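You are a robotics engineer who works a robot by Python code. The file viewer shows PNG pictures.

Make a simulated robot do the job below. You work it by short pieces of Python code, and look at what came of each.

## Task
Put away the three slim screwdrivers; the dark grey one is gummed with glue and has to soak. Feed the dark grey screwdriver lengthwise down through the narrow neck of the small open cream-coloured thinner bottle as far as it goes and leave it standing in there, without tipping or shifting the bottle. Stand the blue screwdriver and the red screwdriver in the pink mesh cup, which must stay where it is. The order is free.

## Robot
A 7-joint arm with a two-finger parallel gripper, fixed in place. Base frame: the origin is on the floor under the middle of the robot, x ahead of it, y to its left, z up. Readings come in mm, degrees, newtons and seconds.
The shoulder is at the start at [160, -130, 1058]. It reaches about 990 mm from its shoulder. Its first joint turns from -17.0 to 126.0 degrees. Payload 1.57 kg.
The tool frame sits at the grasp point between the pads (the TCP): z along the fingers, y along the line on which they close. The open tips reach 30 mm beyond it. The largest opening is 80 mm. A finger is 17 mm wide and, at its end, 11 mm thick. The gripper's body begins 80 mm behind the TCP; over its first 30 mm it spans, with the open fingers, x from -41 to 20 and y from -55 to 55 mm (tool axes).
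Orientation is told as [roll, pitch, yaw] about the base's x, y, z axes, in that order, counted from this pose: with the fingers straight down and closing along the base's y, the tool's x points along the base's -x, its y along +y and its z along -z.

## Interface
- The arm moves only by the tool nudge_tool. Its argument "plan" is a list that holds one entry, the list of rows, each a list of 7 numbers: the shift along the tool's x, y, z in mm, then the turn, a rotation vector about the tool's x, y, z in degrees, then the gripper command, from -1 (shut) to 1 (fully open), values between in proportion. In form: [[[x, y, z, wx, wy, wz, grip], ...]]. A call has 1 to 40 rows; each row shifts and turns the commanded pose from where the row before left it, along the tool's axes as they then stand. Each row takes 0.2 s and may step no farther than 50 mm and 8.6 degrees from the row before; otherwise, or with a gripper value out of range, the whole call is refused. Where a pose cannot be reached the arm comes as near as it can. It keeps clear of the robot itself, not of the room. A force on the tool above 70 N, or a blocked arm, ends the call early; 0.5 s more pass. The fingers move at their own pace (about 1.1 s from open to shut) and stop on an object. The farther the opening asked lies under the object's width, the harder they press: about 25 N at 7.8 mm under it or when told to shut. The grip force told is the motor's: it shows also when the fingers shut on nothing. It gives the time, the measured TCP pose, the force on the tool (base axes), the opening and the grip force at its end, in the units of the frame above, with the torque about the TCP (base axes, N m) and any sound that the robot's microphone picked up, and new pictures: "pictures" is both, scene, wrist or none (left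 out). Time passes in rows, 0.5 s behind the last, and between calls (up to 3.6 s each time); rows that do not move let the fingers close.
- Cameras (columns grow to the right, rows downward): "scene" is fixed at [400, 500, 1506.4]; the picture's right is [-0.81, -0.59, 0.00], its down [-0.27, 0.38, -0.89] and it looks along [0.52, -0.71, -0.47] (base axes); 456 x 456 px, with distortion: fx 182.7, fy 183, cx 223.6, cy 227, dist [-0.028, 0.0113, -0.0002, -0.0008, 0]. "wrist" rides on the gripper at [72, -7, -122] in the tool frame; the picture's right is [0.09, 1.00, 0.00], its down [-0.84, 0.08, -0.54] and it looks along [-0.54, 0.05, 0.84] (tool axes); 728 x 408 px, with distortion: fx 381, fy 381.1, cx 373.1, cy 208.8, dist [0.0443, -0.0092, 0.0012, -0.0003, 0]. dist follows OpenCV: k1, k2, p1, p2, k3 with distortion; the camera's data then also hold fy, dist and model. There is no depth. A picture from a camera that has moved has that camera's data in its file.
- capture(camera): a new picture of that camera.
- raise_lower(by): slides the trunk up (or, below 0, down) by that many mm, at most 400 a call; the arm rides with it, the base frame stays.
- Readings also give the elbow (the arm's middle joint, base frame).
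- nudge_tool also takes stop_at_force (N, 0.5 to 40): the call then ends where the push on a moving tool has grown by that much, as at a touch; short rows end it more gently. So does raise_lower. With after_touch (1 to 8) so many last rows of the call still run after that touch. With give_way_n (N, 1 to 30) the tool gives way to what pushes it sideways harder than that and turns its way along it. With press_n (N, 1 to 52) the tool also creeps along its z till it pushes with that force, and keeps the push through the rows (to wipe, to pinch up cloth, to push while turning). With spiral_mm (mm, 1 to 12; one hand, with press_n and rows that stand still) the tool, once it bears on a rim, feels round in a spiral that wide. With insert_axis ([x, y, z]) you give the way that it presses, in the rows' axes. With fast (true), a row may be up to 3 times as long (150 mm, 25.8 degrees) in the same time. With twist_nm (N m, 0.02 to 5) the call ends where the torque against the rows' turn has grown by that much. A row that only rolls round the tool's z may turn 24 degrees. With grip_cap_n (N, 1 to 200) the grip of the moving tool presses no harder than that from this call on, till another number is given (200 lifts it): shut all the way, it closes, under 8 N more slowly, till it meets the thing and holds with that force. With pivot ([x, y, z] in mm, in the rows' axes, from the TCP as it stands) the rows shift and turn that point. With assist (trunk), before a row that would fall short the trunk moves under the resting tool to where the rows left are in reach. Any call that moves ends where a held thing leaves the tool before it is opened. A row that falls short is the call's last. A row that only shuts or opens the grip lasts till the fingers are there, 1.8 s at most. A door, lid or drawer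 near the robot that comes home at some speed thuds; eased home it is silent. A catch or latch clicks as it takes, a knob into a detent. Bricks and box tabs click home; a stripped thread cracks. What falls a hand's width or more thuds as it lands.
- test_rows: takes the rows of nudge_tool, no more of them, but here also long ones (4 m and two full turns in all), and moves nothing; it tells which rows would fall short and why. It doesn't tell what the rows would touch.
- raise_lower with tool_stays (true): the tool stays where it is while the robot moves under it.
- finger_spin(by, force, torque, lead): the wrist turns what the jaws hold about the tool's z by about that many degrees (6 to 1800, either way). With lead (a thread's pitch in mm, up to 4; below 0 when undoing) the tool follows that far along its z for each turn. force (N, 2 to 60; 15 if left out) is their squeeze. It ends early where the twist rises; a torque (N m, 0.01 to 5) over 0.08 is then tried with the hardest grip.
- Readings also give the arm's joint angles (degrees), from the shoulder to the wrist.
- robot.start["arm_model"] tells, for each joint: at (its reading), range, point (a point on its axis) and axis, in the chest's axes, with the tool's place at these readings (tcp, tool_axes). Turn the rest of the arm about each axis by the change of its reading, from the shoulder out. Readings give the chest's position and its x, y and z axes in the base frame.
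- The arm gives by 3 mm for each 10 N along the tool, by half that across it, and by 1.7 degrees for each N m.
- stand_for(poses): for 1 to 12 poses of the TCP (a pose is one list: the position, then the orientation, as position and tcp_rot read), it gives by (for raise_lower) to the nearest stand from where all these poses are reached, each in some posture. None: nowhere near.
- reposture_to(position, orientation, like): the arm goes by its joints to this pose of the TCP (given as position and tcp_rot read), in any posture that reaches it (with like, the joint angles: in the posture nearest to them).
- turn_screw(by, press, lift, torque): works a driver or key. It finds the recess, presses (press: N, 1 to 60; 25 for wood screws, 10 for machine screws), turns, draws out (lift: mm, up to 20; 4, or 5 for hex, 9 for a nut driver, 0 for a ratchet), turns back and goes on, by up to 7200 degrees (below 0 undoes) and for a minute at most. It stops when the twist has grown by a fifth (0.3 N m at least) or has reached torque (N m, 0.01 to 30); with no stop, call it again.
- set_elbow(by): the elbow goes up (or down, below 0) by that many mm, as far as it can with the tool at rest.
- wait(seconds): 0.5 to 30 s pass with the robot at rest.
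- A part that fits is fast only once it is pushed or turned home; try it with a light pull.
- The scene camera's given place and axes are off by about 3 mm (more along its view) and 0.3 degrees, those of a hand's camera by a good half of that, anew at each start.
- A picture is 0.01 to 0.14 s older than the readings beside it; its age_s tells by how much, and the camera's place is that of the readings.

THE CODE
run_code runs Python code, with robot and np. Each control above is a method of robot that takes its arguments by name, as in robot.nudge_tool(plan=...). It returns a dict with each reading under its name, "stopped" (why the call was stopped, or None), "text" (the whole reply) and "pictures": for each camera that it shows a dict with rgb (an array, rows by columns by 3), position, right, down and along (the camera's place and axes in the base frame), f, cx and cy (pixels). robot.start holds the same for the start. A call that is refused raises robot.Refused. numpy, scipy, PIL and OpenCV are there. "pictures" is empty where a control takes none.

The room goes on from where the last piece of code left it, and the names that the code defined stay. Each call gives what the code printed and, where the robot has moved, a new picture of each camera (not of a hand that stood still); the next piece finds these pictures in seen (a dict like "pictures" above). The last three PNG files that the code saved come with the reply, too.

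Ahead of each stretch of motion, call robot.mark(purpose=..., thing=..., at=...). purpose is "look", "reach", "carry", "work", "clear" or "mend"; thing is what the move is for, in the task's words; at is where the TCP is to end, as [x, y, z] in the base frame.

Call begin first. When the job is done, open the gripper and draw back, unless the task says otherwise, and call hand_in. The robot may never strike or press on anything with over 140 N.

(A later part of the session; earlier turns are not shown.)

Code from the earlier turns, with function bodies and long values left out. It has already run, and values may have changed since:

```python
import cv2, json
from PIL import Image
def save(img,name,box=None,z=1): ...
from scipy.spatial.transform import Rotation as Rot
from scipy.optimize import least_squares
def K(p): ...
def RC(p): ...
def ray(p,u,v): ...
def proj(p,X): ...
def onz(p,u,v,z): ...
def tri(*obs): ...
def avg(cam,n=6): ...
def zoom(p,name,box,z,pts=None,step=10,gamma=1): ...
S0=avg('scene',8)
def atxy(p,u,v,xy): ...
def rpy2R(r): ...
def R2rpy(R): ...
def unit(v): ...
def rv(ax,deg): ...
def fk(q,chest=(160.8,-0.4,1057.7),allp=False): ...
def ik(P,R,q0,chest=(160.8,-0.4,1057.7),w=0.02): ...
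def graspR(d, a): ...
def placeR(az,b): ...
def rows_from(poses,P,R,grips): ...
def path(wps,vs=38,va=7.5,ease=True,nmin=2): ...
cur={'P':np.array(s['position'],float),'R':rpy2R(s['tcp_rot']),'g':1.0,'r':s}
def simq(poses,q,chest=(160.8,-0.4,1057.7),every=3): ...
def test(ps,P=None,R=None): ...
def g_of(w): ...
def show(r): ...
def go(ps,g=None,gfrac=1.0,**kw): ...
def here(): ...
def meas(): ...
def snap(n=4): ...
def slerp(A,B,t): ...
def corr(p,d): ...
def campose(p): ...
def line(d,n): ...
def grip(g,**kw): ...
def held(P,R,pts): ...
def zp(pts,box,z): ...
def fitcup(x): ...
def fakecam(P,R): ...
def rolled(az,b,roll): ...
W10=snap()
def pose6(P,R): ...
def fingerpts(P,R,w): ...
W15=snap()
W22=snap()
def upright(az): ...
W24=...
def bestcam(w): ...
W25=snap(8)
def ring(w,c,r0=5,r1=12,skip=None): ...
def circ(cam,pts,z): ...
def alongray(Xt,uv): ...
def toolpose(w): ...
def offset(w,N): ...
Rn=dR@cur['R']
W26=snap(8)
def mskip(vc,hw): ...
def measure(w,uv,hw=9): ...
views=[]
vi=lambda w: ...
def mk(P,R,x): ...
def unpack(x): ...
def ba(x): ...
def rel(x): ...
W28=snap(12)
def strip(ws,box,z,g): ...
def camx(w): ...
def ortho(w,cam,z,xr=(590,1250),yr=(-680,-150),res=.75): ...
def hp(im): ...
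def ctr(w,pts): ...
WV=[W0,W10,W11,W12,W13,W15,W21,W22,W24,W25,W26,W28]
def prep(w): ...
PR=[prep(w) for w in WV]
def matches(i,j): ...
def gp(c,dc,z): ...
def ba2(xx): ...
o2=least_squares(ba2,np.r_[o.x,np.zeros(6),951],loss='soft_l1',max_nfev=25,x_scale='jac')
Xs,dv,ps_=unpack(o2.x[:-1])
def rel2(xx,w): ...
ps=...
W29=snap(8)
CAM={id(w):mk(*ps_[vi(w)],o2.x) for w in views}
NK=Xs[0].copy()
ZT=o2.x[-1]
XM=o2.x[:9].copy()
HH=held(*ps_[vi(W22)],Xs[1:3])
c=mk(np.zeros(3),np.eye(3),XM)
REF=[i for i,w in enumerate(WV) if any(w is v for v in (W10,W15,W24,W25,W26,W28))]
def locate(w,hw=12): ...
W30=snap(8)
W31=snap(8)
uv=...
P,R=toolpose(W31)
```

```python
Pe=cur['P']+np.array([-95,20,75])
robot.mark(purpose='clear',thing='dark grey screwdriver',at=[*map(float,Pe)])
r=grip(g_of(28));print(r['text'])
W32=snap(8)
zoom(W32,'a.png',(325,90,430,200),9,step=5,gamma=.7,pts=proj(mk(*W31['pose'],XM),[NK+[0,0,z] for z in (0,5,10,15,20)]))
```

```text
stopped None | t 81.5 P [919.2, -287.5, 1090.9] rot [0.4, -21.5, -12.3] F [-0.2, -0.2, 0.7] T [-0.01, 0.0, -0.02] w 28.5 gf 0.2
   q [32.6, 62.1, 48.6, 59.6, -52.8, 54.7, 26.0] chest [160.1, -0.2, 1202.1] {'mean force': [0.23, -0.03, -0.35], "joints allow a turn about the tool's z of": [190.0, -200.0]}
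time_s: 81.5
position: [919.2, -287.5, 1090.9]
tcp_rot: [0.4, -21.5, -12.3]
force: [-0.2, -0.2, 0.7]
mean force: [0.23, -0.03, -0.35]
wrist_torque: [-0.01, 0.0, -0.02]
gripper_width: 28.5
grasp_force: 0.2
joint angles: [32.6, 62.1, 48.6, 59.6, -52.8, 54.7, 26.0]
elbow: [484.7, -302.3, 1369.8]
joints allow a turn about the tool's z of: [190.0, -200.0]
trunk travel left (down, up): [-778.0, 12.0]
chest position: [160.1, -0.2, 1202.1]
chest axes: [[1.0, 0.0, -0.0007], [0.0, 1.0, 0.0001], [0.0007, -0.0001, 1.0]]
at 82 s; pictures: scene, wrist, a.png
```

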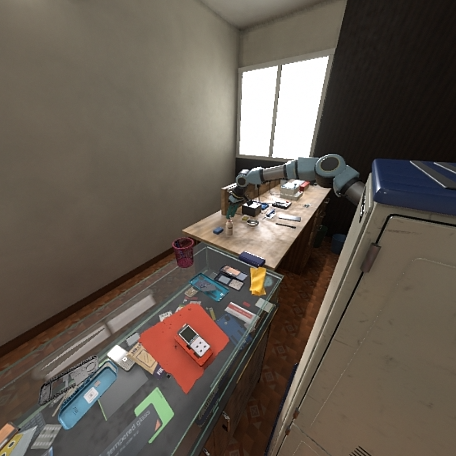

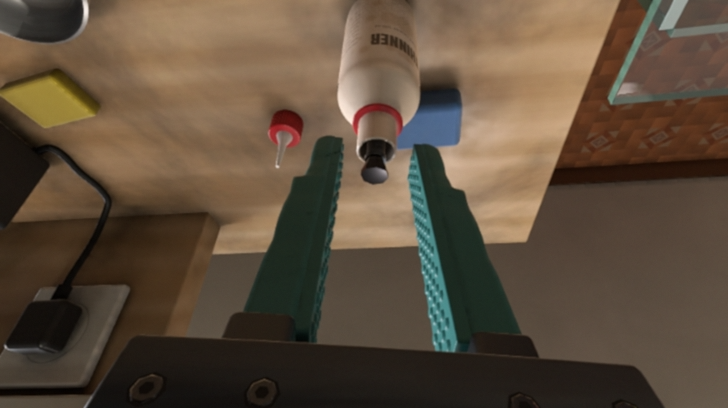

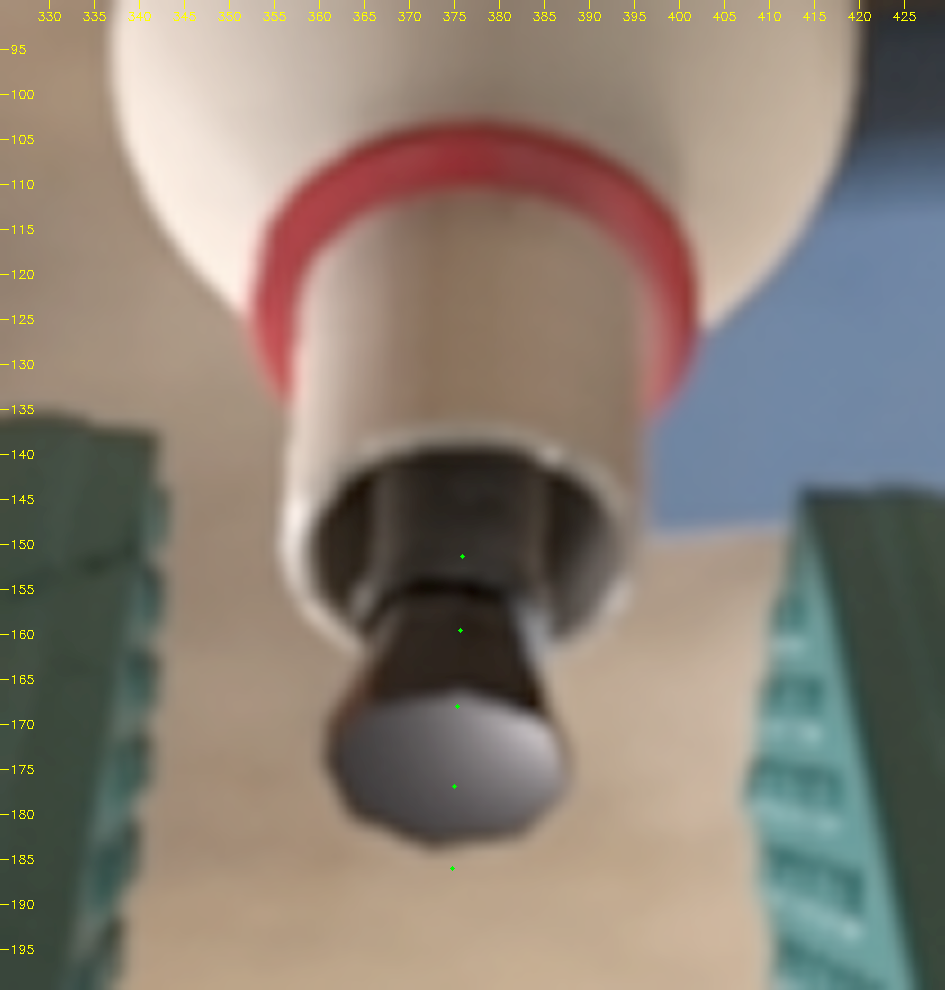

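```python
P,R=here()
ps=path([here(),(P+[-18,4,30],R),(Pe+[-25,5,25],R)],vs=30)
t=test(ps);print(t)
robot.mark(purpose='clear',thing='dark grey screwdriver',at=[*map(float,ps[-1][0])])
r=go(ps,1.0)
W33=snap(6);S33=avg('scene',8)
zoom(W33,'a.png',(320,0,440,130),7,step=10,gamma=.8,pts=proj(camx(W33),[NK,NK+[0,0,14]]))
Image.fromarray(np.concatenate([cv2.resize(x['rgb'][185:345,160:320],None,fx=4.5,fy=4.5,interpolation=cv2.INTER_CUBIC) for x in (S0,S33)],1)).save('b.png')
Image.fromarray(strip([S0,S33],(165,210,240,275),9,.7)).save('c.png')
```

```text
every row is in reach
stopped None | t 83.7 P [798.0, -261.7, 1189.8] rot [-0.2, -21.6, -12.2] F [-0.3, 0.7, 0.7] T [0.02, -0.05, -0.01] w 80.3 gf 0.1
   q [47.0, 41.4, 56.5, 88.1, -48.6, 51.4, 33.9] chest [160.0, -0.2, 1202.5] {"joints allow a turn about the tool's z of": [190.0, -220.0]}
   err [-1.7 -0.1  1.4] [-0.09 -0.16 -0.27]
at 84 s; pictures: scene, wrist, a.png, b.png, c.png
```

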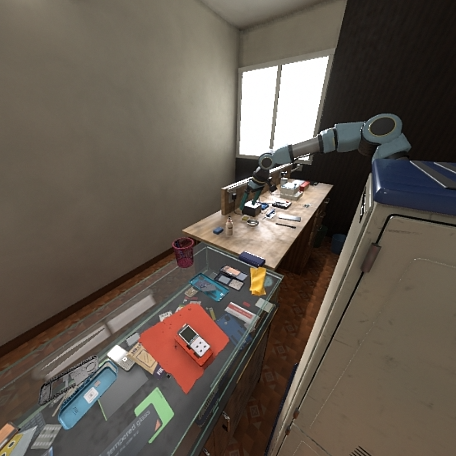

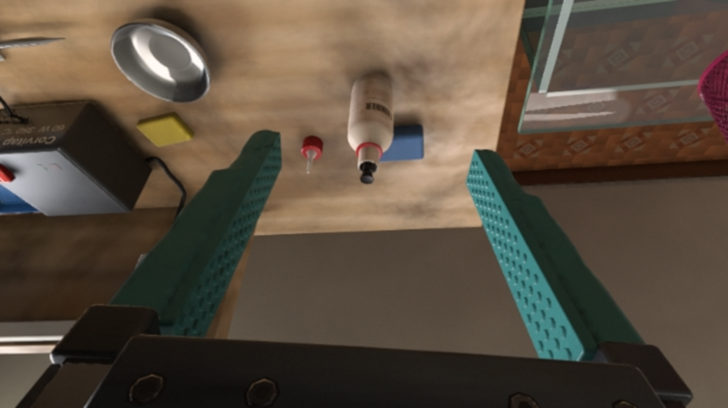

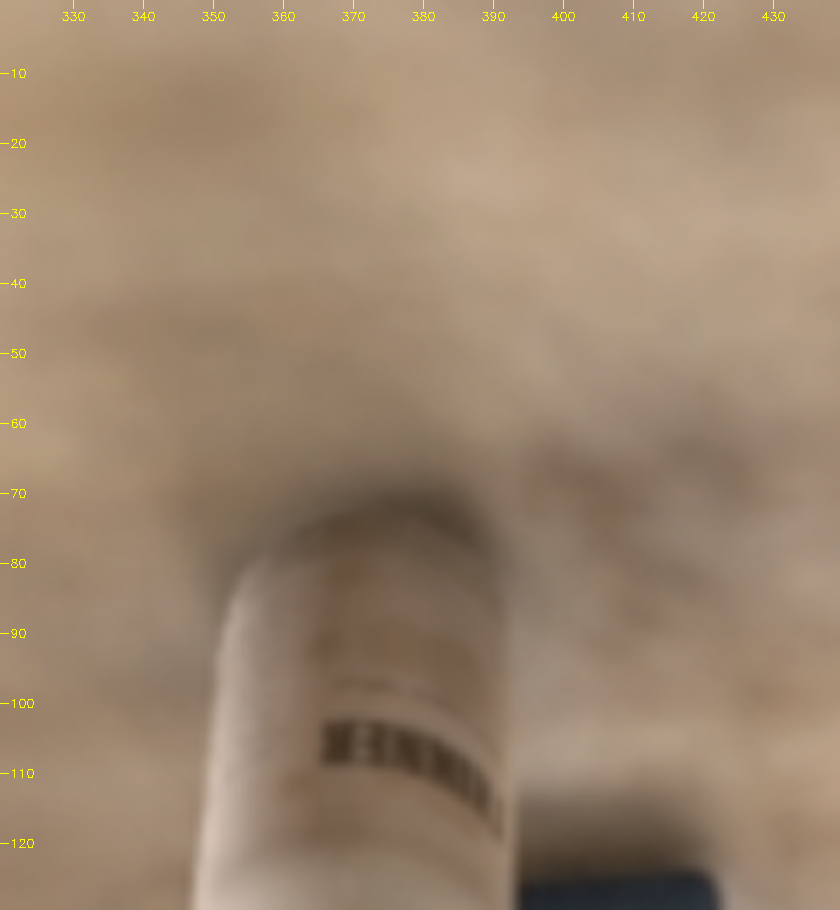

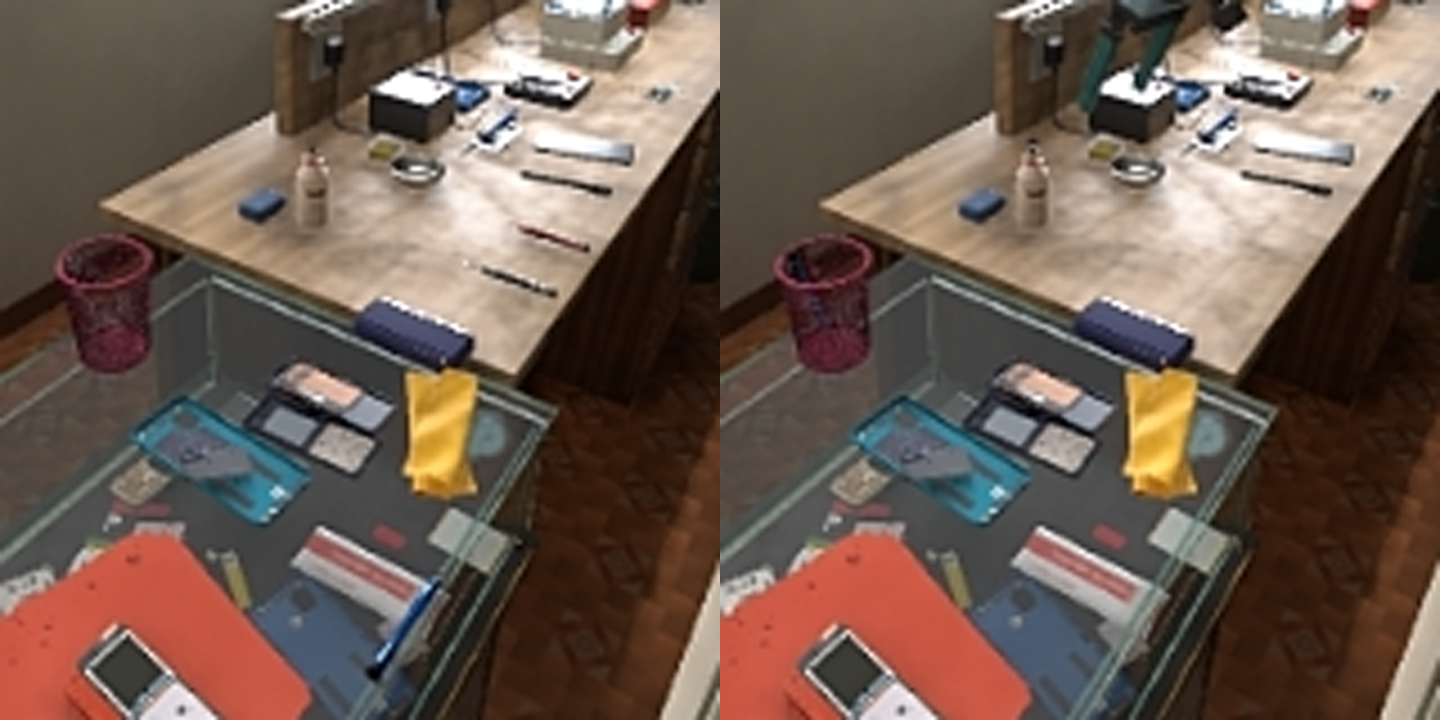

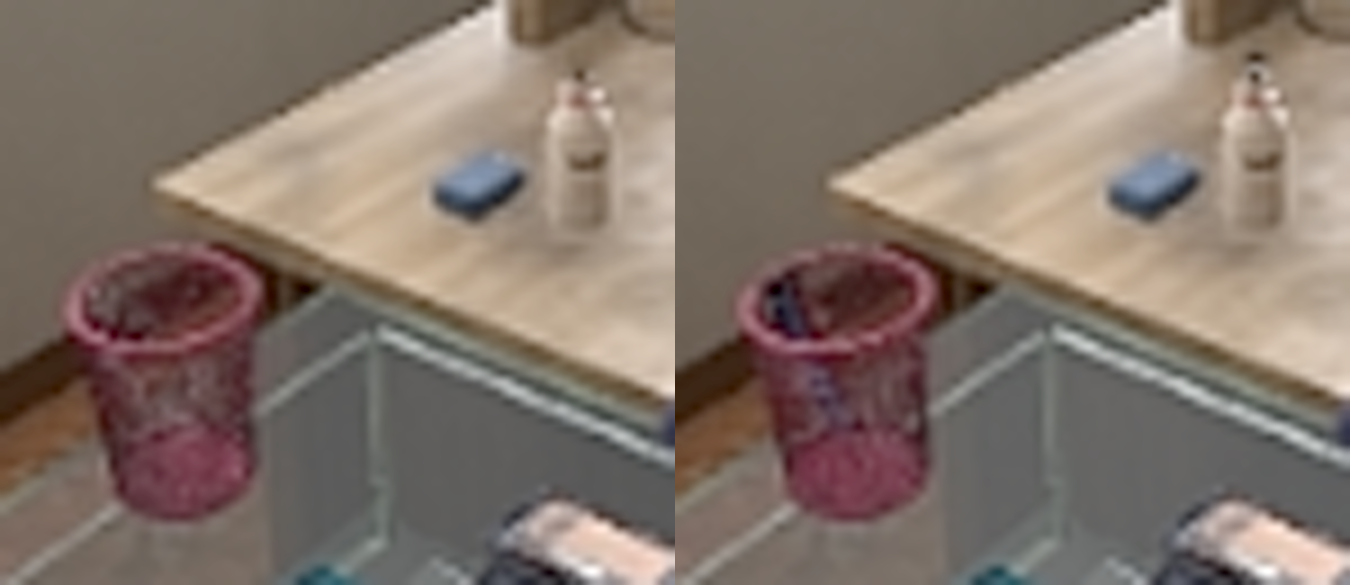

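Request:
hand_in()

```text
Handed in.
```

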